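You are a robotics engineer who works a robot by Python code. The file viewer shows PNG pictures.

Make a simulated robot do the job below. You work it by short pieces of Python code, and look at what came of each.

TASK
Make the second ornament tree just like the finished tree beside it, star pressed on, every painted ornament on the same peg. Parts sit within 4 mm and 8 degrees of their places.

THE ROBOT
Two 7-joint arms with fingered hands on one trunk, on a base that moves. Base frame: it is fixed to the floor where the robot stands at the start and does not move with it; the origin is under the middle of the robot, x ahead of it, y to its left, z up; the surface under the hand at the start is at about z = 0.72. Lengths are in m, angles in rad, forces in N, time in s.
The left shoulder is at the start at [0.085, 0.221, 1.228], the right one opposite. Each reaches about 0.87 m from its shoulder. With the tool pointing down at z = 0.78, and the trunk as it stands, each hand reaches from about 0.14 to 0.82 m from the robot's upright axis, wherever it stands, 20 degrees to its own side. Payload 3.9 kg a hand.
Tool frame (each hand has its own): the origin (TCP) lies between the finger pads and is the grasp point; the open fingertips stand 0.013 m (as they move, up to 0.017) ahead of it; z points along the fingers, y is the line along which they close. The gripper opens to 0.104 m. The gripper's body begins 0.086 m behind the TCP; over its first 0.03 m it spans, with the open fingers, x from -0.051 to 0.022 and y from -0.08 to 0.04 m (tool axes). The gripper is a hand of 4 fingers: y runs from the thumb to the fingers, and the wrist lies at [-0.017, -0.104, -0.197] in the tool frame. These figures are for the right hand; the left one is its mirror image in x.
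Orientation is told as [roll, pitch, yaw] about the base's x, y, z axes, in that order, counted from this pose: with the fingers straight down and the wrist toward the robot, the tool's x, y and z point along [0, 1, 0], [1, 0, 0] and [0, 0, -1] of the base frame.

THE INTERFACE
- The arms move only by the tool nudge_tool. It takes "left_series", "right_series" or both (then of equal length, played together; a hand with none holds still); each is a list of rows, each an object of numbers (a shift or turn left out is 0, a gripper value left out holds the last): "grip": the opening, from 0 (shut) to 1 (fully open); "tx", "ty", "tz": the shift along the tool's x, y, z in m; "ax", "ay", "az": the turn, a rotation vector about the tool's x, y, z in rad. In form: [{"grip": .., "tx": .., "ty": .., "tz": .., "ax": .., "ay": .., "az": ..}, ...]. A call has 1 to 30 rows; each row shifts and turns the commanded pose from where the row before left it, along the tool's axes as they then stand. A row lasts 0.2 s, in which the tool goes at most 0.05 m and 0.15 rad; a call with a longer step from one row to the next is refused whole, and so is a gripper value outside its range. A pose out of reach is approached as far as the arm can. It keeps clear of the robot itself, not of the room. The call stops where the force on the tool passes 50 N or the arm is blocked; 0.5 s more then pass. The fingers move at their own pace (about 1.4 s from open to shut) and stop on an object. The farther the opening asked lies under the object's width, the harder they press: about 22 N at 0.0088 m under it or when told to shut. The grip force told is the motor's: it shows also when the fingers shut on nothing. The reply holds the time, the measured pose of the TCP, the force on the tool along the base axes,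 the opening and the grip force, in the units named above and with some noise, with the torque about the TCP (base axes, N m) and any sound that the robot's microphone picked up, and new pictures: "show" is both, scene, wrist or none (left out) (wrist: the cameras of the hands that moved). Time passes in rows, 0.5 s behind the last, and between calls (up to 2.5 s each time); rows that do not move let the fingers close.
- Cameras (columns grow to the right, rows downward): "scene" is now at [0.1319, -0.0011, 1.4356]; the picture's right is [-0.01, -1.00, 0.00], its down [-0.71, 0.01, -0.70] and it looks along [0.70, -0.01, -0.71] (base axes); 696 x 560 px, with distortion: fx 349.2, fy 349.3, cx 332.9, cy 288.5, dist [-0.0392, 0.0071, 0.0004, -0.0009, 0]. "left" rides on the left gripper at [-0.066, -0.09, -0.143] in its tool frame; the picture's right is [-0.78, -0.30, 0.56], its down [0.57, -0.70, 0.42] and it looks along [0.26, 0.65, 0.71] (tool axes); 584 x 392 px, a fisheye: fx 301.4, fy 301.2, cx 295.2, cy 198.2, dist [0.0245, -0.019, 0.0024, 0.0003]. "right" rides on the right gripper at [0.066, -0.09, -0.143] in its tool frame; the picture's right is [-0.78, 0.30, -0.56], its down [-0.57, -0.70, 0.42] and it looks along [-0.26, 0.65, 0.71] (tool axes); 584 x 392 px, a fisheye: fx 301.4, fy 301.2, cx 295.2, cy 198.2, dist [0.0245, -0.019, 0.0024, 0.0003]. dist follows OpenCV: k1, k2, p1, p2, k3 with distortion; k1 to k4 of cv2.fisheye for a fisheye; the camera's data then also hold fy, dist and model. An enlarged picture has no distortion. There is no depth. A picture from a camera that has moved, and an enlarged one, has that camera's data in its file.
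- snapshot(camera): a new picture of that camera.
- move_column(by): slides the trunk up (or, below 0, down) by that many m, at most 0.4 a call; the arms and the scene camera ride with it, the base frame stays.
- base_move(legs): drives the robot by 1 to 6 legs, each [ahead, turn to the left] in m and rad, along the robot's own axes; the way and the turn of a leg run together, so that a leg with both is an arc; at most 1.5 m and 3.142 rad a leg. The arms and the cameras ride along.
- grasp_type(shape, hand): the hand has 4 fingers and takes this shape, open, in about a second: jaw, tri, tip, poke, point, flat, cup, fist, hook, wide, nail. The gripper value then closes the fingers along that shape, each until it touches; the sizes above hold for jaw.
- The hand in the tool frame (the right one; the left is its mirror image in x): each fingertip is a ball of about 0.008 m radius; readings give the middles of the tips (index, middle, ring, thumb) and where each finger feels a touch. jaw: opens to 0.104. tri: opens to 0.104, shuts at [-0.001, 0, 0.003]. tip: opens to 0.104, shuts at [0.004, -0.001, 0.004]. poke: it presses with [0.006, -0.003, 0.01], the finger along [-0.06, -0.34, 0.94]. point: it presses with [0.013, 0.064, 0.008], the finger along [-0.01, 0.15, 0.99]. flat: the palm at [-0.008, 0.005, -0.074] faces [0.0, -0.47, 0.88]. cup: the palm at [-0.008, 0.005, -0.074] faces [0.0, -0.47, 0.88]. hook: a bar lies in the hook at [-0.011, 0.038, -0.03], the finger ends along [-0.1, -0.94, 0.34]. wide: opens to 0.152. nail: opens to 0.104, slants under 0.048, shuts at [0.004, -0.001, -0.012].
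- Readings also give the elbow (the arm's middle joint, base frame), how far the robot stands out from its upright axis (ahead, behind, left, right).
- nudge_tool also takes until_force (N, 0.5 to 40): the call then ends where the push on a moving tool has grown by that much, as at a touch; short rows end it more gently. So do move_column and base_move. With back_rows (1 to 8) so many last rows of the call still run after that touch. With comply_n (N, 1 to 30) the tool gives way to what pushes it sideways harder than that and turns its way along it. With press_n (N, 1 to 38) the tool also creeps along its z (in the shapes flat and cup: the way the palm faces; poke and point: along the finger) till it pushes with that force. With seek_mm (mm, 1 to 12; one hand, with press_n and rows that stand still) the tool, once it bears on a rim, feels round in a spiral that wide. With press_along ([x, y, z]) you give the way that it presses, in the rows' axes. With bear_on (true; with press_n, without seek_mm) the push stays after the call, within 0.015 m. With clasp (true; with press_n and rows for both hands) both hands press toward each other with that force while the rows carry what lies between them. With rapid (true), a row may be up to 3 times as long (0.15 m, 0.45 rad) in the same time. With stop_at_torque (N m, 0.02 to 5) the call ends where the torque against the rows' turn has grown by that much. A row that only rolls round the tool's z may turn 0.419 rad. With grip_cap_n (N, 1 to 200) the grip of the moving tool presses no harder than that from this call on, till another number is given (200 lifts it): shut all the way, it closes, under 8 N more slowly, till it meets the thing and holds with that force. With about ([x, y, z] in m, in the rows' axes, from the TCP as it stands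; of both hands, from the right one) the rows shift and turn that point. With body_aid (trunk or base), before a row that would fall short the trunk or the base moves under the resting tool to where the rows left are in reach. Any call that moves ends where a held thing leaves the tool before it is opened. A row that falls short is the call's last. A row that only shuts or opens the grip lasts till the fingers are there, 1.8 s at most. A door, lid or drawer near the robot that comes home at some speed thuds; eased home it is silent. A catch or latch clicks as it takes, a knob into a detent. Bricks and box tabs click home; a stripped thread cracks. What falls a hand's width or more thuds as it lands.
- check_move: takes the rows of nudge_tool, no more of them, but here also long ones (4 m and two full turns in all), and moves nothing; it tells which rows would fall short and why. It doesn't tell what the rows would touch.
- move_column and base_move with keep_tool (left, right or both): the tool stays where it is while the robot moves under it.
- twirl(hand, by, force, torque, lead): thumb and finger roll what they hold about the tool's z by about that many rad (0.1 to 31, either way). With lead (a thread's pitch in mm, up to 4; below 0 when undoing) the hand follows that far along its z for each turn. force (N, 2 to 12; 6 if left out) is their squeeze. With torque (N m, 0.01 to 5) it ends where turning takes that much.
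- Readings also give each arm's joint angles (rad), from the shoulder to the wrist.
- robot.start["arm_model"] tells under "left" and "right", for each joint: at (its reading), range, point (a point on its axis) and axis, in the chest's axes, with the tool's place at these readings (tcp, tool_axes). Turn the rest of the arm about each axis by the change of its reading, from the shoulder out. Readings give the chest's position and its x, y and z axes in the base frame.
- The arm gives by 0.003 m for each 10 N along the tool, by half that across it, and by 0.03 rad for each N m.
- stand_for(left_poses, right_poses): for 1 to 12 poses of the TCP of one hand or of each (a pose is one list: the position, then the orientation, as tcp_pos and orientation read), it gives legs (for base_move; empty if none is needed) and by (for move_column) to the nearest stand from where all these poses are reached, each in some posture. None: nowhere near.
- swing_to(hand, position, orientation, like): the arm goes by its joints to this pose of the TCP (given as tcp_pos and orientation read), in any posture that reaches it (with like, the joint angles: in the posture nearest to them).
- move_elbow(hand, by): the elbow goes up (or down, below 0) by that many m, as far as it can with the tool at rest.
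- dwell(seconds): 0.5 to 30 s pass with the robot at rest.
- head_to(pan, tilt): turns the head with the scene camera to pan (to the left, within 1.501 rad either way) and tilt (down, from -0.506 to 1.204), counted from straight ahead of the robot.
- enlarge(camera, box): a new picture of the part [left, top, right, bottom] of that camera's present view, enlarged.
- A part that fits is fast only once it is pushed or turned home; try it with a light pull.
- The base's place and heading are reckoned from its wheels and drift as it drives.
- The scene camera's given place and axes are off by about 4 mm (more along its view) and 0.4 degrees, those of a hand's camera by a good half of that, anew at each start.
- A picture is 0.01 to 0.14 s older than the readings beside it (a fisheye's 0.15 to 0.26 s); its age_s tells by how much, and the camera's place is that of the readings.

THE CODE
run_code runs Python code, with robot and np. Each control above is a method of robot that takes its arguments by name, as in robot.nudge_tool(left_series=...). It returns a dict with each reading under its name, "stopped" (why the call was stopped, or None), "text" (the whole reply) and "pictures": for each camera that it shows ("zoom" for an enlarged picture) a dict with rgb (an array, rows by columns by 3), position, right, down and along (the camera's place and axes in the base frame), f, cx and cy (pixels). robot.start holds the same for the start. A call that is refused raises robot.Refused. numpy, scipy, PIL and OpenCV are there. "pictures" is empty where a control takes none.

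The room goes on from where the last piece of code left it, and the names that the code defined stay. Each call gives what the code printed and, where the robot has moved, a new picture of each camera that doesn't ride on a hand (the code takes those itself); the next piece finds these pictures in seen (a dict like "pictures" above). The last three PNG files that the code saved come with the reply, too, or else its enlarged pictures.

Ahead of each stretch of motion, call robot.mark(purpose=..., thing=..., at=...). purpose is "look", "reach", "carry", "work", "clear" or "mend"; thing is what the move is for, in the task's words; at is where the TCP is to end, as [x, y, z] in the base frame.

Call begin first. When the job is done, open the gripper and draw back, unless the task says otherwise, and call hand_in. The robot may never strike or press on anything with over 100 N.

Request:
begin()

```text
The code runs in /workdir/runs/start0.
clock: 0.0
left_tcp_pos: [0.5246, 0.3027, 1.2555]
left_orientation: [0.002, -0.001, 0.002]
left_wrist_force: [0.1, 0.8, 0.1]
left_torque: [-0.01, 0.0, -0.01]
left_width: 0.1036
left_finger_force: 0.2
left_shape: jaw
left_fingertips: [[-0.0126, 0.059, 0.003], [0.0104, 0.0598, 0.004], [0.035, 0.06, -0.0003], [-0.0001, -0.0592, 0.0018]]
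left_joint angles: [0.789, 1.178, -0.002, 2.101, 1.23, -1.895, 0.716]
left_elbow: [0.2373, 0.4672, 1.1909]
right_tcp_pos: [0.549, -0.1289, 1.2388]
right_orientation: [-0.002, 0.0, -0.001]
right_wrist_force: [0.0, 0.7, -0.3]
right_torque: [0.01, 0.01, -0.01]
right_width: 0.1038
right_finger_force: 0.1
right_shape: jaw
right_fingertips: [[0.0123, 0.0591, 0.0029], [-0.0111, 0.0598, 0.004], [-0.0349, 0.0592, 0.0005], [0.0002, -0.0596, 0.0014]]
right_joint angles: [1.499, 1.264, -0.92, 2.131, 1.365, -1.581, 1.196]
right_elbow: [0.2734, -0.4318, 1.3133]
trunk travel left (down, up): [-0.675, 0.265]
robot x, y, heading: [0.0026, -0.0022, -0.004]
stands out: [0.627, 0.235, 0.546, 0.497]
chest position: [0.0013, -0.0005, 1.2223]
chest axes: [[1.0, 0.0, -0.0002], [0.0, 1.0, 0.0], [0.0002, 0.0, 1.0]]
head pan, tilt: [-0.014, 0.796]
at 0 s; pictures: scene
```

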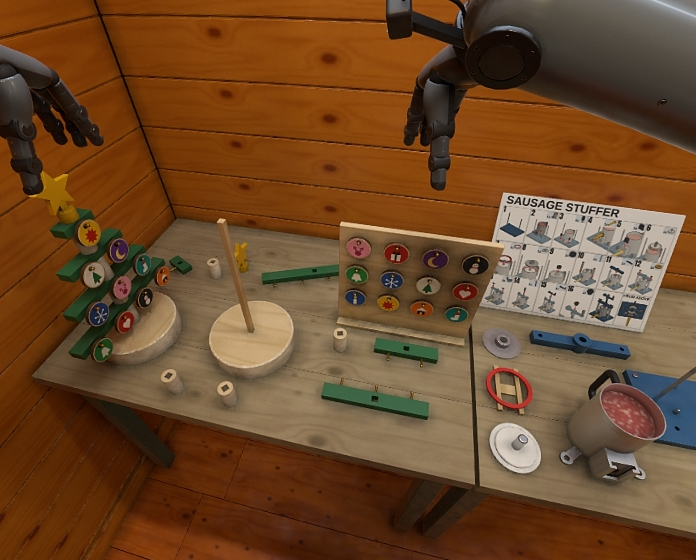

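```python
import numpy as np, cv2, json
from PIL import Image
print(robot.start.keys())
for k,v in robot.start.items():
    if k not in('pictures','text'): print(k, v)
p=robot.start['pictures']['scene']
print({k:v for k,v in p.items() if k!='rgb'})
def zoom(box,name,cam='scene'):
    r=robot.enlarge(camera=cam,box=box)
    z=r['pictures']['zoom']
    Image.fromarray(z['rgb']).save(name)
    print(name,z['rgb'].shape,{k:v for k,v in z.items() if k!='rgb'})
    return z
z1=zoom([10,160,220,380],'z1.png')
z2=zoom([140,200,350,420],'z2.png')
z3=zoom([310,205,520,425],'z3.png')
```

```text
dict_keys(['stopped', 'text', 'clock', 'left_tcp_pos', 'left_orientation', 'left_wrist_force', 'left_torque', 'left_width', 'left_finger_force', 'left_shape', 'left_fingertips', 'left_joint angles', 'left_elbow', 'right_tcp_pos', 'right_orientation', 'right_wrist_force', 'right_torque', 'right_width', 'right_finger_force', 'right_shape', 'right_fingertips', 'right_joint angles', 'right_elbow', 'trunk travel left (down, up)', 'robot x, y, heading', 'stands out', 'chest position', 'chest axes', 'head pan, tilt', 'pictures', 'arm_model'])
stopped None
clock 0.0
left_tcp_pos [0.5246, 0.3027, 1.2555]
left_orientation [0.002, -0.001, 0.002]
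left_wrist_force [0.1, 0.8, 0.1]
left_torque [-0.01, 0.0, -0.01]
left_width 0.1036
left_finger_force 0.2
left_shape jaw
left_fingertips [[-0.0126, 0.059, 0.003], [0.0104, 0.0598, 0.004], [0.035, 0.06, -0.0003], [-0.0001, -0.0592, 0.0018]]
left_joint angles [0.789, 1.178, -0.002, 2.101, 1.23, -1.895, 0.716]
left_elbow [0.2373, 0.4672, 1.1909]
right_tcp_pos [0.549, -0.1289, 1.2388]
right_orientation [-0.002, 0.0, -0.001]
right_wrist_force [0.0, 0.7, -0.3]
right_torque [0.01, 0.01, -0.01]
right_width 0.1038
right_finger_force 0.1
right_shape jaw
right_fingertips [[0.0123, 0.0591, 0.0029], [-0.0111, 0.0598, 0.004], [-0.0349, 0.0592, 0.0005], [0.0002, -0.0596, 0.0014]]
right_joint angles [1.499, 1.264, -0.92, 2.131, 1.365, -1.581, 1.196]
right_elbow [0.2734, -0.4318, 1.3133]
trunk travel left (down, up) [-0.675, 0.265]
robot x, y, heading [0.0026, -0.0022, -0.004]
stands out [0.627, 0.235, 0.546, 0.497]
chest position [0.0013, -0.0005, 1.2223]
chest axes [[1.0, 0.0, -0.0002], [0.0, 1.0, 0.0], [0.0002, 0.0, 1.0]]
head pan, tilt [-0.014, 0.796]
arm_model {'left': {'at': [0.78819, 1.1781, -0.00262, 2.1019, 1.22993, -1.89595, 0.71558], 'range': [[-1.15192, 2.96706], [-0.40143, 2.56563], [-2.56563, 2.56563], [0.03491, 2.51327], [-2.86234, 2.86234], [-2.00713, 2.00713], [-3.00197, 3.00197]], 'point': [[0.0698, 0.1535, 0.0001], [0.0843, 0.2212, 0.0059], [0.1236, 0.2965, -0.0117], [0.2363, 0.466, -0.0326], [0.3, 0.4173, 0.0472], [0.4202, 0.3198, 0.2303], [0.4533, 0.3198, 0.1864]], 'axis': [[0.0001, -0.9553, -0.2956], [0.705, -0.2096, 0.6776], [-0.4529, -0.8683, 0.2026], [0.544, -0.4491, -0.7087], [-0.3796, 0.6215, -0.6853], [-0.5233, -0.7551, -0.3949], [-0.6016, -0.0007, 0.7988]], 'slides': [False, False, False, False, False, False, False], 'tcp': [0.5247, 0.3031, 0.0337], 'tool_axes':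 [[-0.0009, 1.0, 0.0002], [1.0, 0.0009, -0.0002], [-0.0002, 0.0002, -1.0]]}, 'right': {'at': [1.49871, 1.26432, -0.91926, 2.13035, 1.36415, -1.58179, 1.19503], 'range': [[-1.15192, 2.96706], [-0.40143, 2.56563], [-2.56563, 2.56563], [0.03491, 2.51327], [-2.86234, 2.86234], [-2.00713, 2.00713], [-3.00197, 3.00197]], 'point': [[0.0698, -0.1536, 0.0001], [0.0903, -0.2175, 0.0183], [0.1396, -0.2866, 0.036], [0.2753, -0.4302, 0.0891], [0.332, -0.3394, 0.1256], [0.4444, -0.1466, 0.2134], [0.4775, -0.1466, 0.1695]], 'axis': [[-0.0001, -0.9554, 0.2955], [-0.0719, -0.2947, -0.9529], [0.5684, -0.7971, 0.2037], [-0.4399, -0.0853, 0.894], [0.2875, 0.9297, 0.2301], [0.7424, -0.3681, 0.5598], [0.602, -0.0002, -0.7985]], 'slides': [False, False, False, False, False, False, False], 'tcp': [0.5489, -0.1298, 0.0169], 'tool_axes': [[0.0011, 1.0, 0.0006], [1.0, -0.0011, 0.0002], [0.0002, 0.0006, -1.0]]}}
{'position': array([ 1.3190e-01, -1.1000e-03,  1.4356e+00]), 'right': array([-0.0143, -0.9999,  0.    ]), 'down': array([-0.7144,  0.0102, -0.6997]), 'along': array([ 0.6996, -0.01  , -0.7145]), 'f': 349.2, 'cx': 332.9, 'cy': 288.5, 'fy': 349.3, 'dist': array([-0.0392,  0.0071,  0.0004, -0.0009,  0.    ]), 'model': 'radial', 'age_s': 0.111}
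z1.png (562, 696, 3) {'position': array([ 1.3190e-01, -1.1000e-03,  1.4356e+00]), 'right': array([-0.0143, -0.9999,  0.    ]), 'down': array([-0.7144,  0.0102, -0.6997]), 'along': array([ 0.6996, -0.01  , -0.7145]), 'f': 864.5, 'cx': 900.5, 'cy': 328.8, 'age_s': 0.111}
z2.png (562, 696, 3) {'position': array([ 1.3190e-01, -1.1000e-03,  1.4356e+00]), 'right': array([-0.0143, -0.9999,  0.    ]), 'down': array([-0.7144,  0.0102, -0.6997]), 'along': array([ 0.6996, -0.01  , -0.7145]), 'f': 879.5, 'cx': 572.7, 'cy': 225.8, 'age_s': 0.111}
z3.png (562, 696, 3) {'position': array([ 1.3190e-01, -1.1000e-03,  1.4356e+00]), 'right': array([-0.0143, -0.9999,  0.    ]), 'down': array([-0.7144,  0.0102, -0.6997]), 'along': array([ 0.6996, -0.01  , -0.7145]), 'f': 877.8, 'cx': 137.4, 'cy': 212.9, 'age_s': 0.111}
at 0 s; pictures: z1.png, z2.png, z3.png
```

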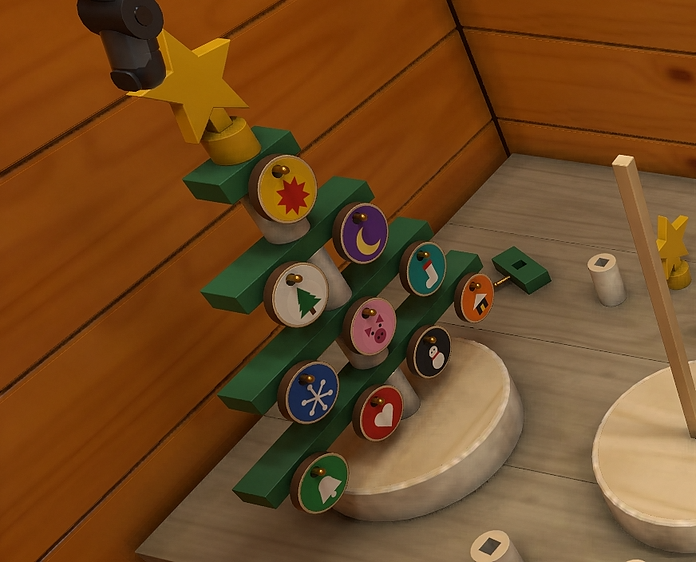

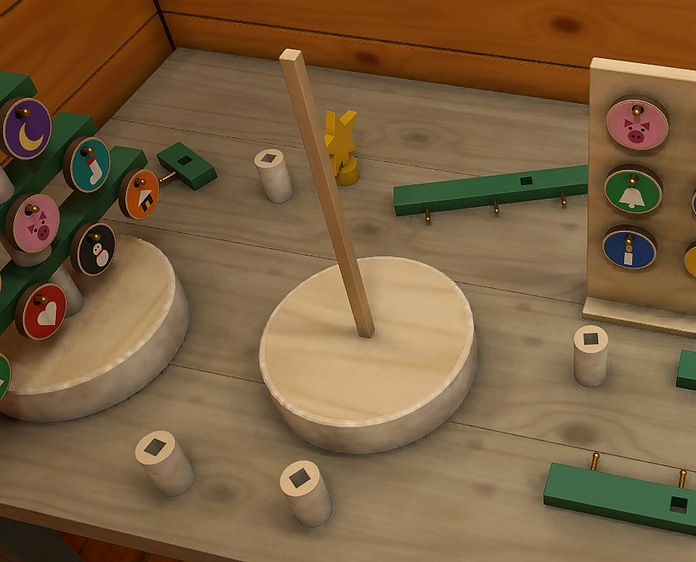

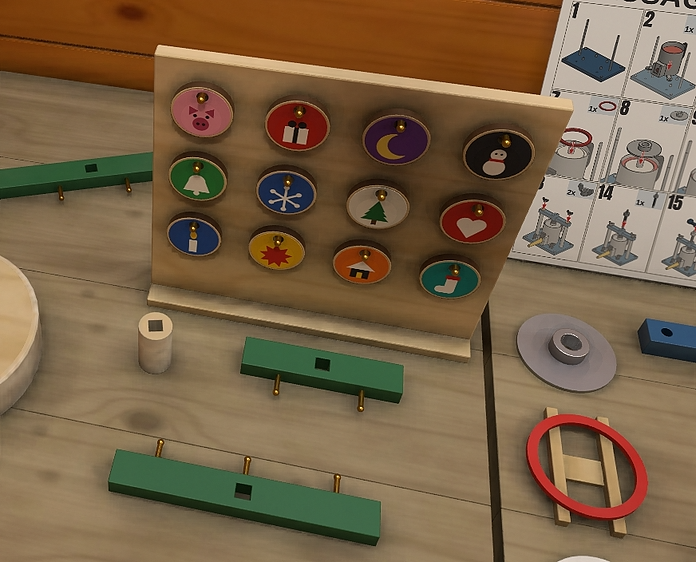

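```python
def snap(cam,name=None):
    r=robot.snapshot(camera=cam)
    p=r['pictures'][cam]
    if name: Image.fromarray(p['rgb']).save(name)
    return p
L0=snap('left','l0.png'); R0=snap('right','r0.png'); S0=snap('scene')
for p in (L0,R0): print({k:v for k,v in p.items() if k!='rgb'})
```

```text
{'position': array([0.433 , 0.2365, 1.3982]), 'right': array([-0.2972, -0.7753, -0.5573]), 'down': array([-0.7019,  0.5731, -0.423 ]), 'along': array([ 0.6473,  0.2654, -0.7146]), 'f': 301.4, 'cx': 295.2, 'cy': 198.2, 'fy': 301.2, 'dist': array([ 0.0245, -0.019 ,  0.0024,  0.0003]), 'model': 'fisheye', 'age_s': 0.185}
{'position': array([ 0.4592, -0.0635,  1.3812]), 'right': array([ 0.2952, -0.7765,  0.5567]), 'down': array([-0.7018, -0.5716, -0.4251]), 'along': array([ 0.6483, -0.2651, -0.7138]), 'f': 301.4, 'cx': 295.2, 'cy': 198.2, 'fy': 301.2, 'dist': array([ 0.0245, -0.019 ,  0.0024,  0.0003]), 'model': 'fisheye', 'age_s': 0.199}
at 0 s; pictures: l0.png, r0.png
```

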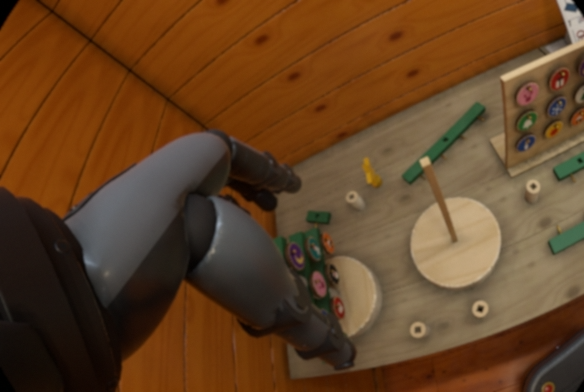

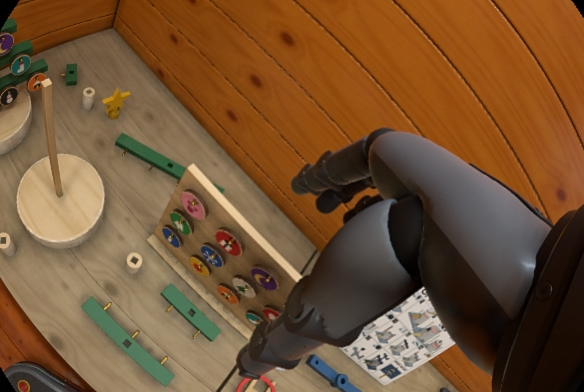

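```python
def ray(p,u,v):
    f=p['f']; fy=p.get('fy',f)
    if 'dist' in p and p.get('model')=='fisheye':
        K=np.array([[f,0,p['cx']],[0,fy,p['cy']],[0,0,1.]])
        xy=cv2.fisheye.undistortPoints(np.array([[[u,v]]],float),K,np.array(p['dist'],float))[0,0]
    elif 'dist' in p:
        K=np.array([[f,0,p['cx']],[0,fy,p['cy']],[0,0,1.]])
        xy=cv2.undistortPoints(np.array([[[u,v]]],float),K,np.array(p['dist'],float))[0,0]
    else:
        xy=np.array([(u-p['cx'])/f,(v-p['cy'])/fy])
    d=xy[0]*np.array(p['right'])+xy[1]*np.array(p['down'])+np.array(p['along'])
    return np.array(p['position'],float),d/np.linalg.norm(d)
def proj(p,X):
    X=np.atleast_2d(np.array(X,float))-np.array(p['position'])
    c=np.stack([X@np.array(p['right']),X@np.array(p['down']),X@np.array(p['along'])],1)
    f=p['f']; fy=p.get('fy',f)
    K=np.array([[f,0,p['cx']],[0,fy,p['cy']],[0,0,1.]])
    if 'dist' in p and p.get('model')=='fisheye':
        uv=cv2.fisheye.projectPoints(c[:,None,:].copy(),np.zeros(3),np.zeros(3),K,np.array(p['dist'],float))[0][:,0]
    elif 'dist' in p:
        uv=cv2.projectPoints(c[:,None,:].copy(),np.zeros(3),np.zeros(3),K,np.array(p['dist'],float))[0][:,0]
    else:
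        uv=np.stack([f*c[:,0]/c[:,2]+p['cx'],fy*c[:,1]/c[:,2]+p['cy']],1)
    return uv
def onz(p,u,v,z):
    o,d=ray(p,u,v); return o+d*(z-o[2])/d[2]
def tri(obs):
    A=np.zeros((3,3));b=np.zeros(3);rs=[]
    for p,u,v in obs:
        o,d=ray(p,u,v); M=np.eye(3)-np.outer(d,d); A+=M;b+=M@o; rs.append((o,M))
    X=np.linalg.solve(A,b)
    return X,[round(float(np.linalg.norm(M@(X-o)))*1000,1) for o,M in rs]
np.set_printoptions(precision=4,suppress=True,linewidth=160)
def zoomc(cam,u,v,w,name=None):
    W,H=(696,560) if cam=='scene' else (584,392)
    h=w*H/W
    box=[int(round(max(0,u-w/2))),int(round(max(0,v-h/2))),int(round(min(W,u+w/2))),int(round(min(H,v+h/2)))]
    z=robot.enlarge(camera=cam,box=box)['pictures']['zoom']
    if name: Image.fromarray(z['rgb']).save(name)
    return z
Za=zoomc('scene',240,290,200,'a.png'); Zb=zoomc('left',450,225,220,'b.png'); Zc=zoomc('right',90,160,260,'c.png')
for p in (Za,Zb,Zc): print(p['rgb'].shape,{k:v for k,v in p.items() if k!='rgb'})
```

```text
(562, 696, 3) {'position': array([ 0.1319, -0.0011,  1.4356]), 'right': array([-0.0143, -0.9999,  0.    ]), 'down': array([-0.7144,  0.0102, -0.6997]), 'along': array([ 0.6996, -0.01  , -0.7145]), 'f': 1201.1, 'cx': 671.3, 'cy': 275.8, 'age_s': 0.111}
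(584, 584, 3) {'position': array([0.433 , 0.2365, 1.3982]), 'right': array([-0.2972, -0.7753, -0.5573]), 'down': array([-0.7019,  0.5731, -0.423 ]), 'along': array([ 0.6473,  0.2654, -0.7146]), 'f': 527.1, 'cx': -79.3, 'cy': 222.0, 'age_s': 0.185}
(584, 584, 3) {'position': array([ 0.4592, -0.0635,  1.3812]), 'right': array([ 0.2952, -0.7765,  0.5567]), 'down': array([-0.7018, -0.5716, -0.4251]), 'along': array([ 0.6483, -0.2651, -0.7138]), 'f': 425.7, 'cx': 692.6, 'cy': 386.5, 'age_s': 0.199}
at 0 s; pictures: a.png, b.png, c.png
```

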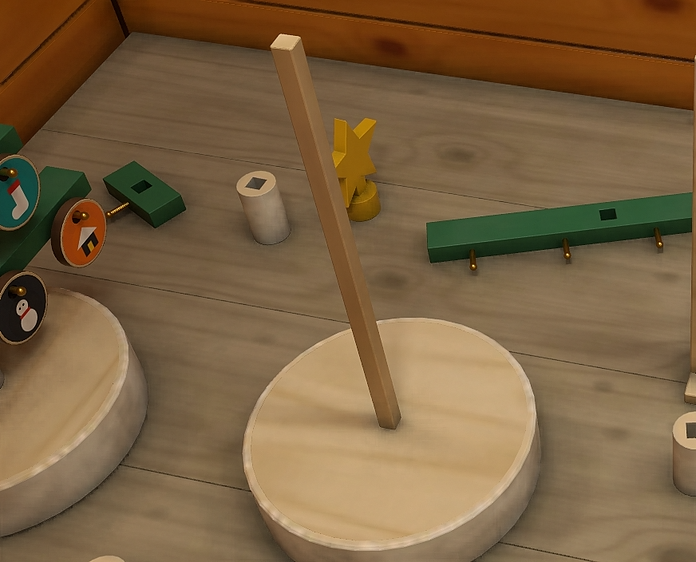

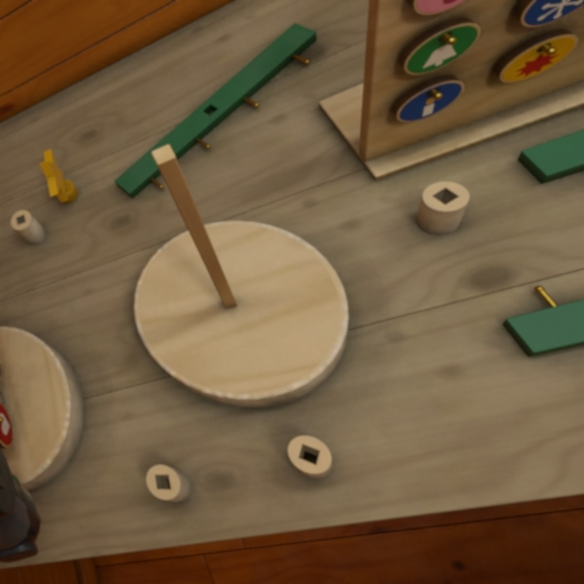

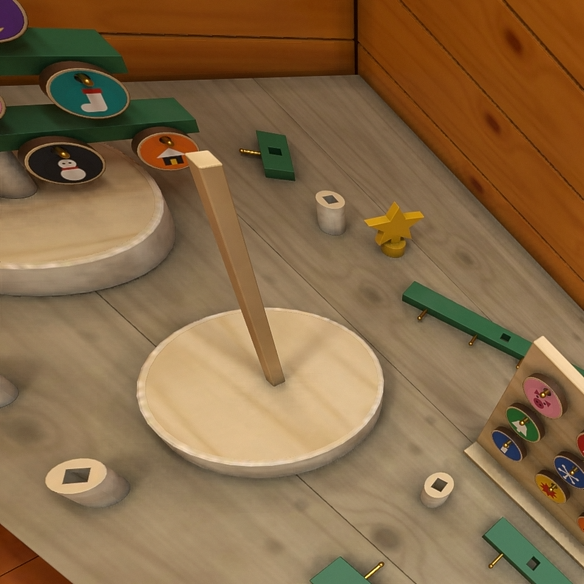

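```python
print('pole top',tri([(Za,286,42),(Zb,164,154),(Zc,204,159)]))
print('pole foot',tri([(Za,390,422),(Zb,229,302),(Zc,276,380)]))
print('sp far',tri([(Za,256,182),(Zb,21,219),(Zc,330,199)]))
print('br4 hole',tri([(Za,608,214),(Zb,210,109),(Zc,507,337)]))
print('br1 hole',tri([(Za,140,186),(Zc,275,151)]))
print('sp right',tri([(z3,155,325),(Zb,446,195),(Zc,438,485)]))
print('sp near r',tri([(z2,300,477),(Zb,310,455),(Zc,76,476)]))
print('sp near l',tri([(z2,155,446),(Zb,163,482)]))
print('br2 hole',tri([(z3,322,364),(Zc,533,563)]))
print('star',tri([(Za,365,205),(Zb,66,192),(Zc,394,248)]))
```

```text
pole top (array([0.6369, 0.1812, 1.0883]), [2.8, 1.2, 2.0])
pole foot (array([0.6378, 0.1809, 0.7789]), [3.0, 1.4, 2.1])
sp far (array([0.8776, 0.3235, 0.7876]), [3.9, 1.6, 2.5])
br4 hole (array([0.88  , 0.038 , 0.7457]), [3.9, 1.3, 3.5])
br1 hole (array([0.9319, 0.4521, 0.7355]), [2.7, 2.7])
sp right (array([ 0.6214, -0.0263,  0.7873]), [2.2, 1.0, 2.9])
sp near r (array([0.487 , 0.2119, 0.7857]), [2.2, 1.0, 1.8])
sp near l (array([0.5167, 0.3372, 0.7886]), [2.0, 2.0])
br2 hole (array([ 0.6003, -0.1818,  0.7537]), [2.2, 2.2])
star (array([0.911 , 0.2521, 0.731 ]), [2.4, 0.7, 2.1])
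at 0 s; pictures: none, as the robot has not moved
```

```python
T1=zoomc('scene',75,215,116,'a.png'); T2=zoomc('scene',115,280,116,'b.png'); T3=zoomc('scene',125,330,130,'c.png')
```

```text
at 0 s; pictures: a.png, b.png, c.png
```

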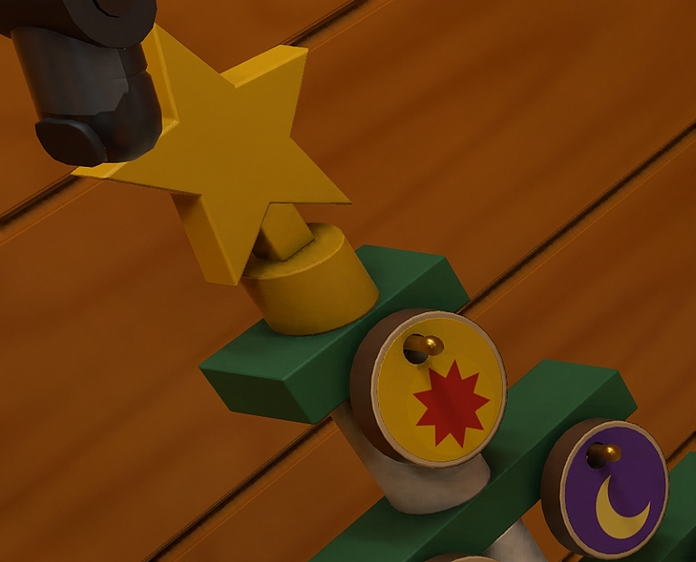

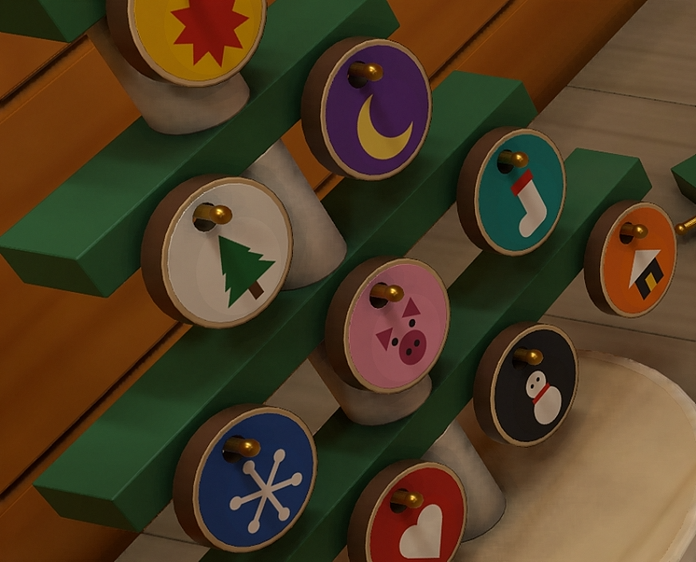

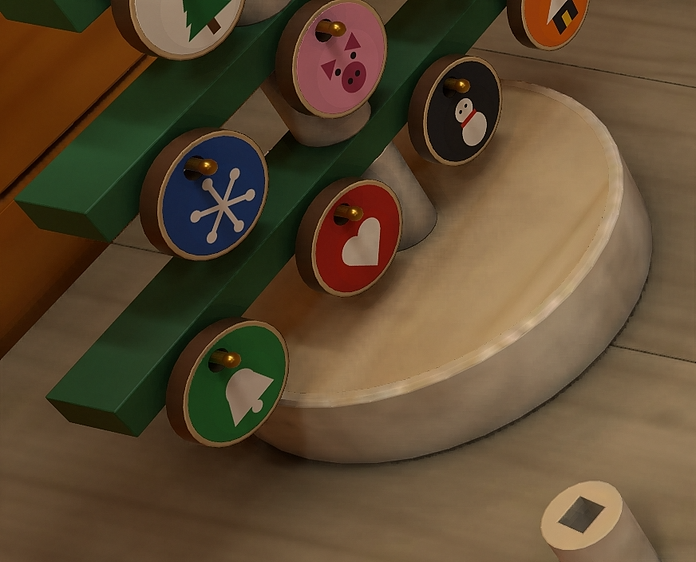

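```python
K1=zoomc('scene',378,275,116,'a.png'); K2=zoomc('scene',452,287,116,'b.png'); B1=zoomc('scene',376,375,130,'c.png')
```

```text
at 0 s; pictures: a.png, b.png, c.png
```

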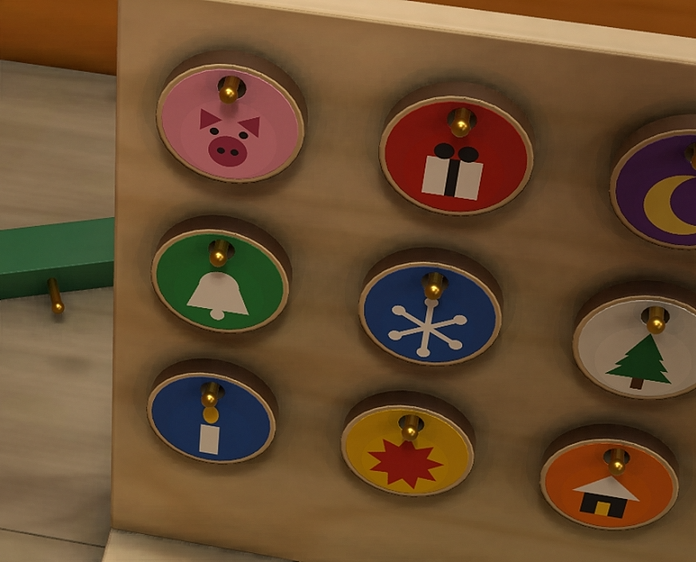

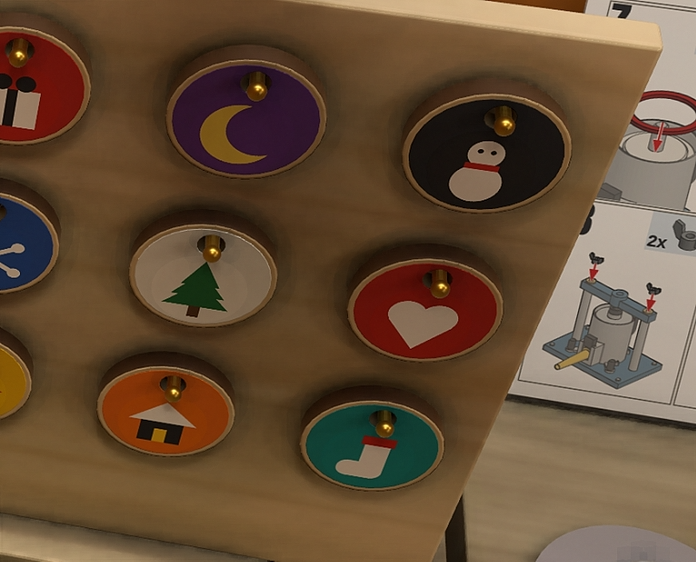

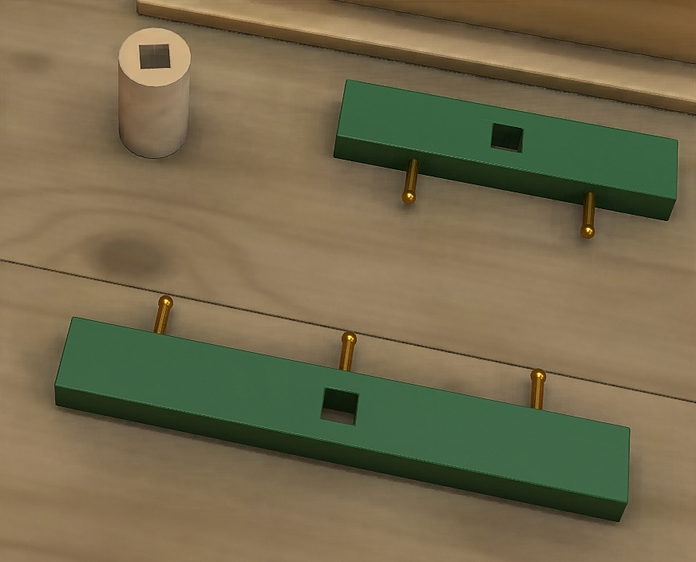

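```python
P1=zoomc('scene',212,250,116,'a.png'); P2=zoomc('scene',252,335,116,'b.png'); P3=zoomc('scene',200,385,116,'c.png')
```

```text
at 0 s; pictures: a.png, b.png, c.png
```

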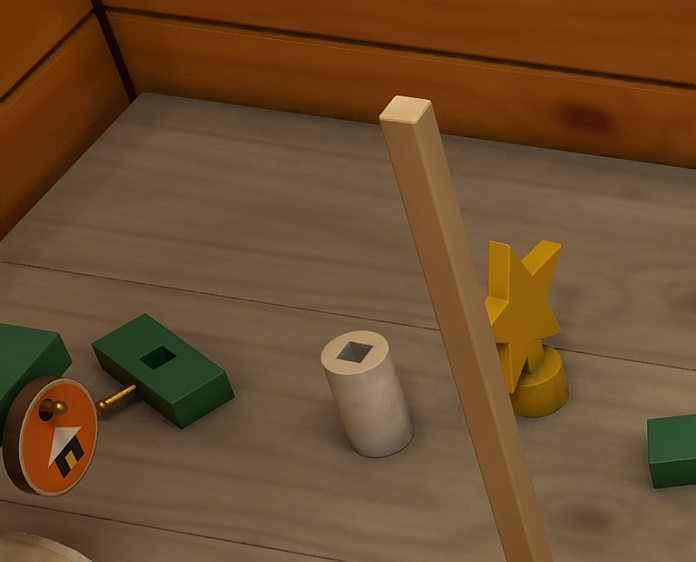

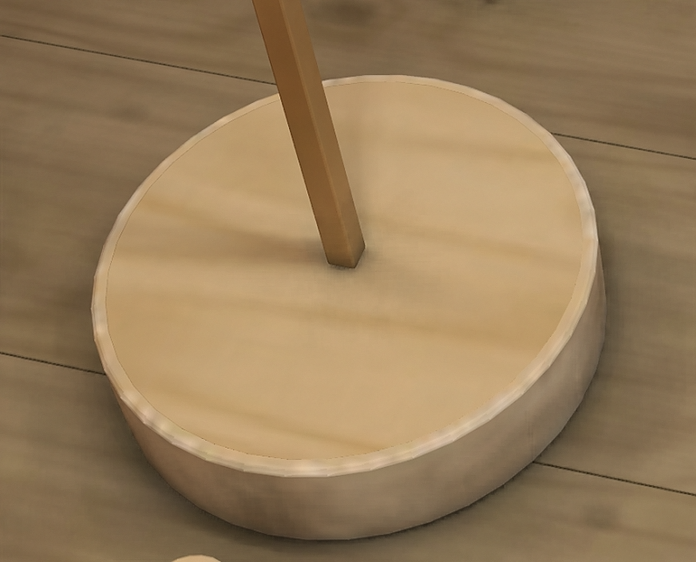

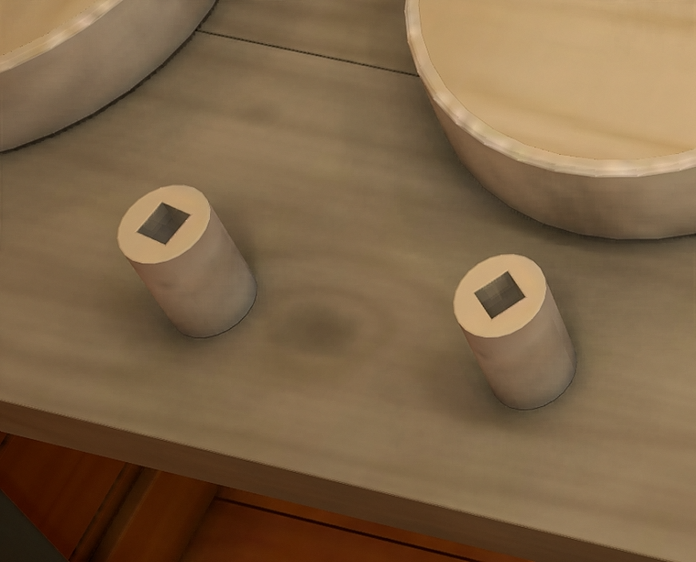

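```python
RP1=zoomc('right',62,88,98,'a.png'); RP2=zoomc('right',60,200,110,'b.png'); RB=zoomc('right',150,330,150,'c.png')
```

```text
at 0 s; pictures: a.png, b.png, c.png
```

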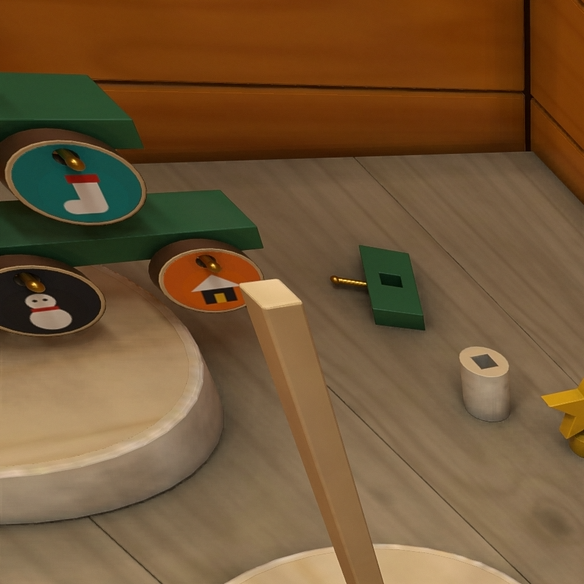

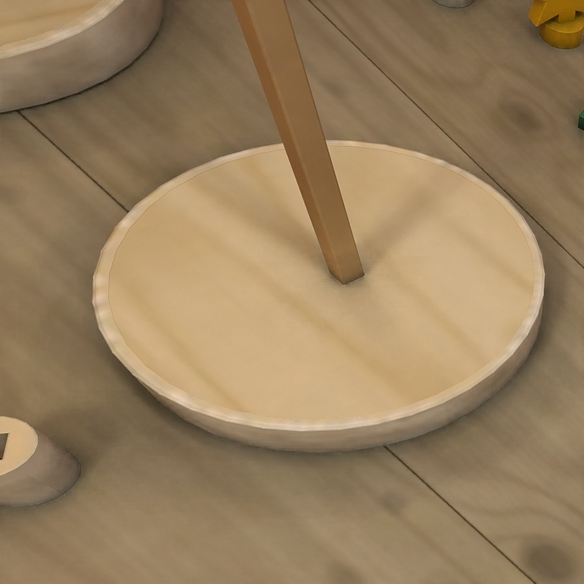

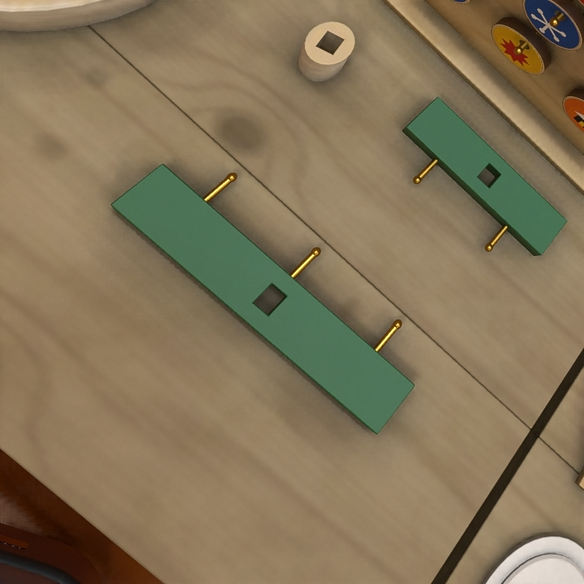

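```python
RK1=zoomc('right',200,235,110,'a.png'); RK2=zoomc('right',250,290,110,'b.png'); RS=zoomc('right',125,125,110,'c.png')
```

```text
at 0 s; pictures: a.png, b.png, c.png
```

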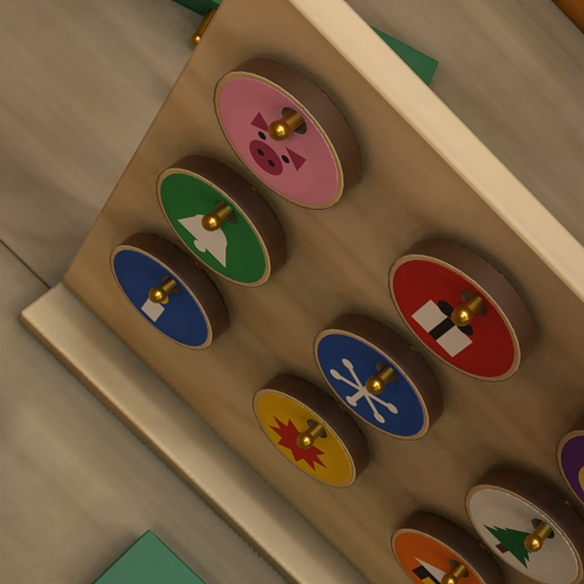

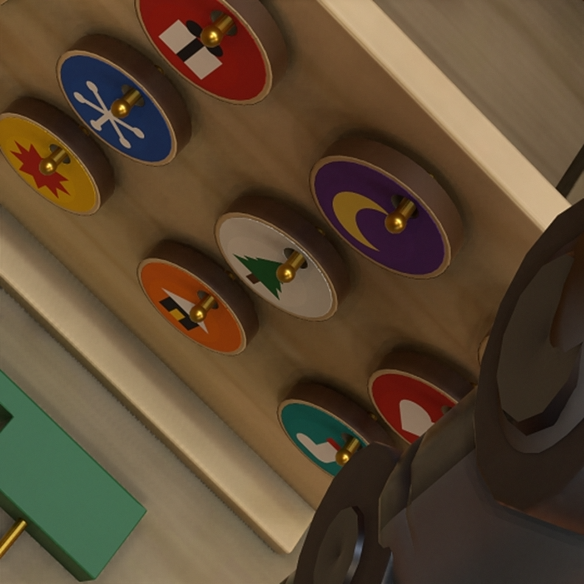

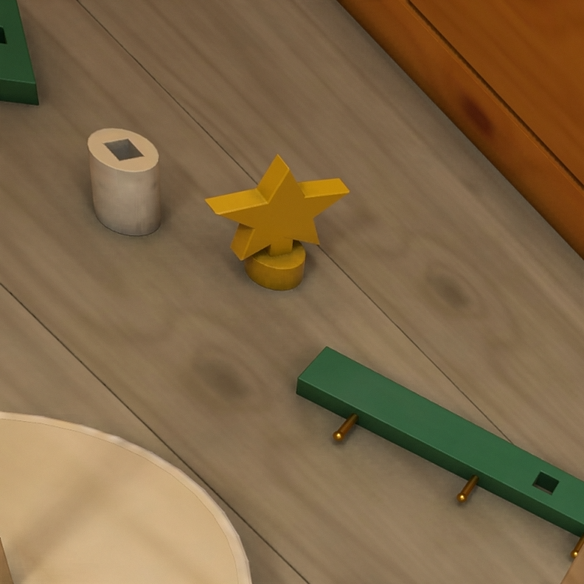

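```python
LP=zoomc('left',445,160,120,'a.png'); LF=zoomc('left',345,195,100,'b.png'); LT=zoomc('left',330,285,120,'c.png')
```

```text
at 0 s; pictures: a.png, b.png, c.png
```

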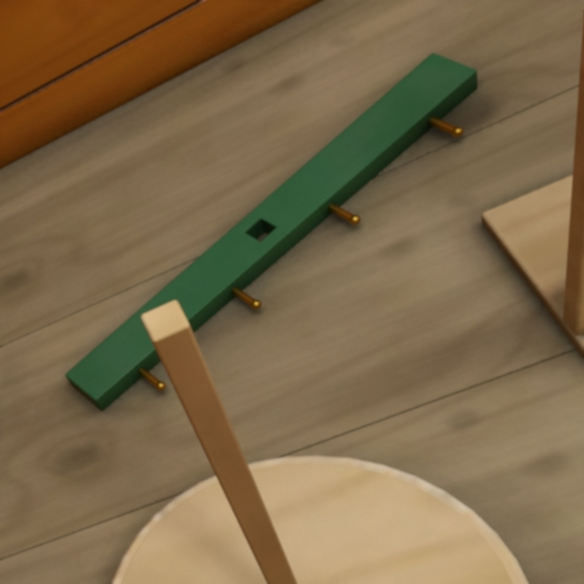

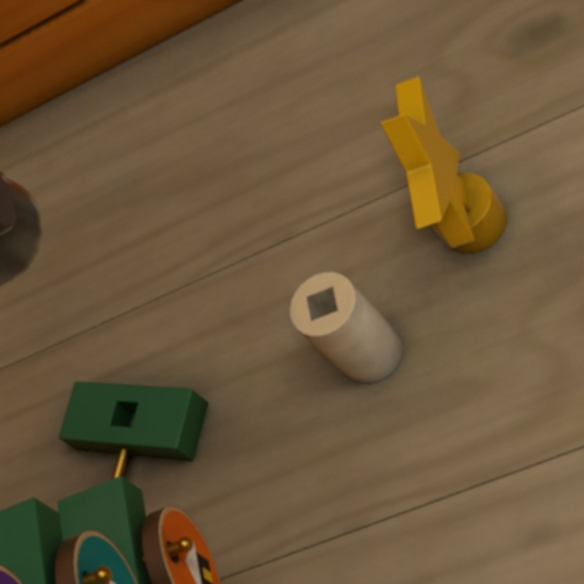

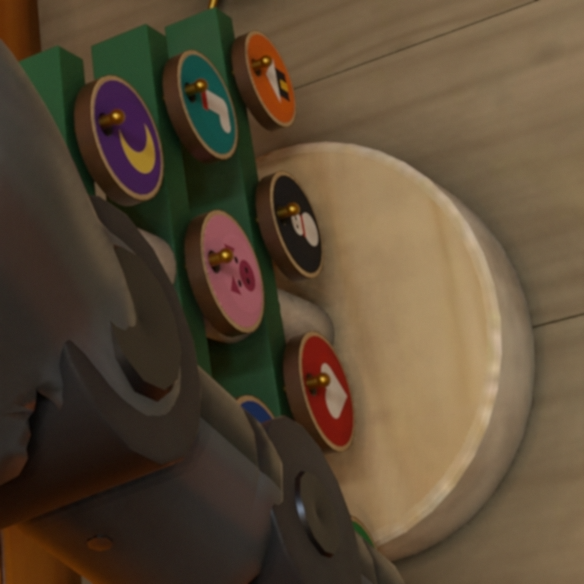

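```python
from scipy.optimize import least_squares
from scipy.spatial.transform import Rotation as Rot
pts={}
def add(name,*obs): pts.setdefault(name,[]).extend(obs)
def addl(pre,p,l):
    for i,uv in enumerate(l):
        if uv is not None: add(f'{pre}{i}',(p,*uv))
addl('b3c',B1,[(73,317),(629,427),(627,503),(55,384)]); addl('b3c',RB,[(163,164),(414,385),(377,433),(111,206)])
addl('b3h',B1,[(325,388),(358,394),(355,425),(321,419)]); addl('b3h',RB,[(270,283),(287,297),(269,316),(252,302)])
addl('b3p',B1,[(166,302),(349,338),(538,376)]); addl('b3p',RB,[(233,177),(316,252),(398,324)])
addl('b2c',B1,[(346,79),(678,141),(675,199),(336,137)]); addl('b2c',RB,[(437,97),(566,220),(541,254),(403,129)])
addl('b2h',B1,[(493,123),(523,128),(521,152),(491,147)]); addl('b2h',RB,[(488,163),(501,175),(490,188),(477,176)])
addl('b2p',B1,[(409,197),(588,232)]); addl('b2p',RB,[(417,181),(489,248)])
addl('sRh',B1,[(140,44),(169,44),(170,68),(140,69)]); addl('sRh',RB,[(328,28),(345,39),(333,55),(316,45)]); addl('sRh',Zb,[(445,187),(459,194),(447,204),(433,197)])
addl('pt',P1,[(395,96),(432,100),(415,123),(379,119)]); addl('pt',RP1,[(277,279),(302,303),(266,309),(240,284)]); addl('pt',LP,[(141,315),(176,300),(190,326),(154,342)])
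addl('b1c',P1,[(146,314),(226,372),(173,405),(92,344)]); addl('b1c',RP1,[(408,252),(423,315),(374,310),(360,245)]); addl('b1c',LF,[(76,381),(193,389),(178,449),(59,437)])
addl('sFh',P1,[(350,340),(374,346),(360,363),(336,357)]); addl('sFh',RS,[(128,139),(144,156),(120,161),(104,143)]); addl('sFh',LF,[(306,296),(333,287),(338,311),(311,321)])
addl('b4c',Za,[(427,223),None,None,(428,249)]); addl('b4c',RS,[(326,347),None,None,(298,377)]); addl('b4c',LP,[(66,377),(433,53),(477,71),(97,399)]); addl('b4c',RK1,[None,(438,62),None,None])
addl('b4p',Za,[(474,267),(568,256),(660,245)]); addl('b4p',RS,[(339,436),(463,497),(577,554)]); addl('b4p',LP,[(161,386),(256,304),(355,219),(458,132)])
# rack balls
addl('rk',K1,[(229,92),(461,124),None,None,(219,256),(434,287),(656,322),None,(209,397),(411,429),(618,462),None])
addl('rk',K2,[None,(18,54),(256,88),(505,123),None,None,(212,250),(440,286),None,None,(173,391),(384,425)])
addl('rk',RK1,[(280,129),(462,315),None,None,(212,222),(374,385),(534,542),None,(158,295),(305,439),None,None])
addl('rk',RK2,[None,(211,36),(395,223),None,None,(119,108),(285,273),None,None,(47,167),(197,314),(343,457)])
addl('rk',Zb,[None,None,None,None,(451,39),None,None,None,(438,95),(551,50)])
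# model tree balls
addl('mt',T2,[(223,214),(373,72),(250,448),(394,293),(519,158),None,(413,500),(535,357),(640,230)])
addl('mt',T3,[None,None,(207,166),(336,29),None,(232,360),(354,213),(462,86)])
addl('mt',LT,[None,(117,117),None,(227,255),(201,86),None,(324,381),(294,209),(266,61)])
addl('mt',RP1,[None,None,None,None,(76,165),None,None,(38,287),(214,267)])
def camid(p):
    x=p['position']
    return 0 if x[0]<0.2 else (1 if x[1]>0 else 2)
def corr(p,c):
    q=dict(p); Rm=np.stack([p['right'],p['down'],p['along']],1)
    U,_,Vt=np.linalg.svd(Rm); Rm=U@Vt
    q['position']=np.array(p['position'])+Rm@c[:3]
    R2=Rm@Rot.from_rotvec(c[3:]).as_matrix()
    q['right'],q['down'],q['along']=R2.T
    return q
names=[n for n in pts if len({camid(o[0]) for o in pts[n]})>1]
X0=np.array([tri(pts[n])[0] for n in names])
sig=np.array([[.003,.003,.005,.005,.005,.005],[.002]*3+[.003]*3,[.002]*3+[.003]*3])
idx={n:i for i,n in enumerate(names)}
def res(x,det=False):
    C=x[:18].reshape(3,6); X=x[18:].reshape(-1,3); r=list((C/sig).ravel()); cache={}; D={}
    for n,Xi in zip(names,X):
        for p,u,v in pts[n]:
            if id(p) not in cache: cache[id(p)]=corr(p,C[camid(p)])
            e=proj(cache[id(p)],Xi)[0]-(u,v); r+=list(e/0.8); D.setdefault(n,[]).append(np.round(e,1).tolist())
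    g=[X[idx[n],2] for n in names if n[:3] in('b3c','b3h','b2c','b2h','b1c','b4c')]
    r+=list((np.array(g)-np.mean(g))/0.0005)
    g=[X[idx[n],2] for n in names if n[:3] in('sRh','sFh')]
    r+=list((np.array(g)-np.mean(g))/0.0005)
    for k in range(3):
        g=[X[idx[f'rk{4*k+j}'],2] for j in range(4) if f'rk{4*k+j}' in idx]
        r+=list((np.array(g)-np.mean(g))/0.0005)
    return D if det else np.array(r)
s=least_squares(res,np.r_[np.zeros(18),X0.ravel()],loss='soft_l1',x_scale=0.001)
C=s.x[:18].reshape(3,6); XX=dict(zip(names,s.x[18:].reshape(-1,3))); print(C)
D=res(s.x,True)
for n in names: print(n,XX[n],D[n])
```

```text
[[ 0.0029  0.0009  0.0037 -0.0012  0.0005  0.0042]
 [-0.0012 -0.0004 -0.0046  0.0002  0.0015  0.0018]
 [-0.0017 -0.0003  0.0014  0.0004 -0.0025 -0.0009]]
b3c0 [0.5166 0.0086 0.7502] [[0.2, -0.2], [-0.4, 0.0]]
b3c1 [ 0.4648 -0.2077  0.7503] [[-0.1, 0.1], [0.2, -0.1]]
b3c2 [ 0.4349 -0.2007  0.75  ] [[0.0, -0.6], [-0.3, 0.7]]
b3c3 [0.4868 0.0158 0.7505] [[0.2, 0.6], [-0.0, -1.4]]
b3h0 [ 0.4833 -0.0908  0.7503] [[-0.5, 0.1], [0.8, 0.3]]
b3h1 [ 0.4805 -0.1039  0.7503] [[0.4, 0.2], [-0.4, -0.7]]
b3h2 [ 0.4678 -0.1013  0.7502] [[0.3, -0.1], [-0.4, -0.1]]
b3h3 [ 0.4706 -0.0881  0.7502] [[-0.3, -0.3], [0.2, 0.7]]
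b3p0 [ 0.5277 -0.0299  0.7411] [[0.3, 0.1], [-0.4, -0.4]]
b3p1 [ 0.5092 -0.104   0.7423] [[0.2, 0.0], [-0.3, -0.2]]
b3p2 [ 0.4917 -0.1786  0.741 ] [[0.4, -0.0], [-0.6, -0.4]]
b2c0 [ 0.6329 -0.1149  0.7504] [[-0.0, 0.4], [0.3, -0.5]]
b2c1 [ 0.5971 -0.2571  0.7502] [[-0.4, -0.2], [0.6, 1.2]]
b2c2 [ 0.5677 -0.2493  0.7502] [[0.0, -0.4], [-0.3, 0.4]]
b2c3 [ 0.6014 -0.1071  0.7505] [[-0.2, 0.9], [1.1, -0.6]]
b2h0 [ 0.6079 -0.1774  0.7504] [[-0.3, 0.2], [0.7, 0.1]]
b2h1 [ 0.6049 -0.1904  0.7504] [[0.2, 0.3], [-0.1, -0.7]]
b2h2 [ 0.5926 -0.1875  0.7503] [[0.3, -0.0], [-0.6, -0.3]]
b2h3 [ 0.5956 -0.1746  0.7502] [[-0.2, -0.2], [0.1, 0.5]]
b2p0 [ 0.5753 -0.137   0.743 ] [[0.3, 0.0], [-0.4, -0.3]]
b2p1 [ 0.5573 -0.2115  0.7417] [[0.2, -0.0], [-0.3, -0.2]]
sRh0 [ 0.6265 -0.0214  0.7874] [[0.1, -0.1], [0.6, 2.3], [-13.6, 7.9]]
sRh1 [ 0.6262 -0.034   0.7873] [[0.2, 0.2], [-0.5, 0.7], [-13.4, -6.7]]
sRh2 [ 0.6138 -0.0338  0.7869] [[-0.2, -0.0], [-0.5, -0.6], [11.0, -7.5]]
sRh3 [ 0.6141 -0.0209  0.7869] [[-0.1, -1.2], [-0.0, -0.1], [10.3, 7.4]]
pt0 [0.6421 0.1833 1.0886] [[-0.1, -0.5], [0.2, 0.0], [0.2, 0.7]]
pt1 [0.6396 0.1724 1.0886] [[-1.0, 0.2], [0.3, -0.0], [0.3, -0.3]]
pt2 [0.6292 0.1749 1.088 ] [[0.3, -0.1], [-0.5, 0.7], [-0.5, -0.3]]
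pt3 [0.6318 0.1858 1.0879] [[0.0, -0.4], [-0.3, 1.6], [-0.3, -0.1]]
b1c0 [0.9505 0.4543 0.7504] [[-0.1, -0.6], [0.6, 1.7], [-0.2, 0.9]]
b1c1 [0.9049 0.4015 0.7503] [[-0.2, -0.2], [0.1, 0.5], [-0.0, 0.1]]
b1c2 [0.8814 0.4211 0.75  ] [[-0.2, -0.1], [-0.6, -0.3], [0.5, -0.5]]
b1c3 [0.9279 0.4746 0.7502] [[0.3, -0.6], [-0.2, 0.1], [0.0, 0.5]]
sFh0 [0.8842 0.3263 0.7874] [[-0.2, 0.5], [0.7, -0.5], [0.1, 0.2]]
sFh1 [0.8801 0.314  0.7872] [[-0.1, 0.1], [-0.1, 0.2], [-0.1, -0.2]]
sFh2 [0.8679 0.3177 0.7872] [[0.4, 0.3], [-0.3, -0.3], [-0.1, -0.2]]
sFh3 [0.8719 0.33   0.7873] [[-0.0, 0.9], [-0.0, -0.1], [-0.1, -0.5]]
b4c0 [0.865  0.1877 0.7502] [[-0.2, 0.4], [-0.4, -0.0], [0.1, -2.0]]
b4c3 [0.8352 0.1829 0.7504] [[0.2, -0.8], [0.1, 1.1], [-0.6, 0.7]]
b4c1 [ 0.9098 -0.1083  0.7504] [[-0.3, 0.1], [0.2, 0.3]]
b4p0 [0.8225 0.1458 0.7408] [[-0.2, -0.1], [0.0, 0.1], [-0.0, -0.0]]
b4p1 [0.8344 0.0698 0.7405] [[0.1, -0.5], [-0.1, 0.4], [-0.2, 0.1]]
b4p2 [ 0.8458 -0.0063  0.7407] [[0.9, -0.6], [-0.3, 0.2], [-0.2, 0.2]]
rk0 [ 0.6767 -0.0625  1.0035] [[0.1, -0.8], [-0.2, 0.3]]
rk1 [ 0.6575 -0.1364  1.004 ] [[-0.3, -0.1], [0.5, 0.3], [-0.2, 0.1], [0.2, -0.3]]
rk4 [ 0.676  -0.0626  0.9304] [[0.2, -0.8], [-0.3, -0.2], [0.8, 0.8]]
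rk5 [ 0.6569 -0.1361  0.9311] [[-0.8, 0.8], [0.1, -0.3], [0.7, 0.3]]
rk6 [ 0.6388 -0.2103  0.9309] [[-0.1, -0.2], [-0.1, 0.4], [-0.5, 0.3], [1.1, -0.2]]
rk8 [ 0.6754 -0.0623  0.8577] [[0.8, -0.4], [-0.9, -0.5], [0.7, -0.1]]
rk9 [ 0.6568 -0.1361  0.8581] [[-1.1, 0.2], [0.0, 0.9], [0.7, -1.1], [0.7, 0.1]]
rk10 [ 0.6381 -0.21    0.8583] [[-1.2, 1.3], [0.2, -0.3], [0.8, 0.0]]
rk2 [ 0.6387 -0.2102  1.004 ] [[0.4, 0.3], [-0.2, -0.4]]
rk11 [ 0.6198 -0.2836  0.8583] [[-0.2, 0.4], [0.3, -0.1]]
mt1 [0.7034 0.4285 0.9896] [[-0.1, 0.1], [0.0, -0.1]]
mt3 [0.6651 0.437  0.9178] [[-0.2, 0.1], [1.0, -0.4], [-0.3, 0.6]]
mt4 [0.7394 0.4183 0.9179] [[0.2, 0.9], [0.0, -0.3], [-0.0, -1.5]]
mt6 [0.6274 0.4462 0.8453] [[-0.3, -0.1], [-0.1, 0.4], [0.3, -0.6]]
mt7 [0.7024 0.4274 0.8445] [[-0.2, 0.1], [1.0, -0.2], [-0.3, 0.2], [-0.1, -0.0]]
mt8 [0.7761 0.4085 0.8458] [[-0.3, 0.2], [0.4, -0.1], [0.3, -0.6]]
at 0 s; pictures: none, as the robot has not moved
```

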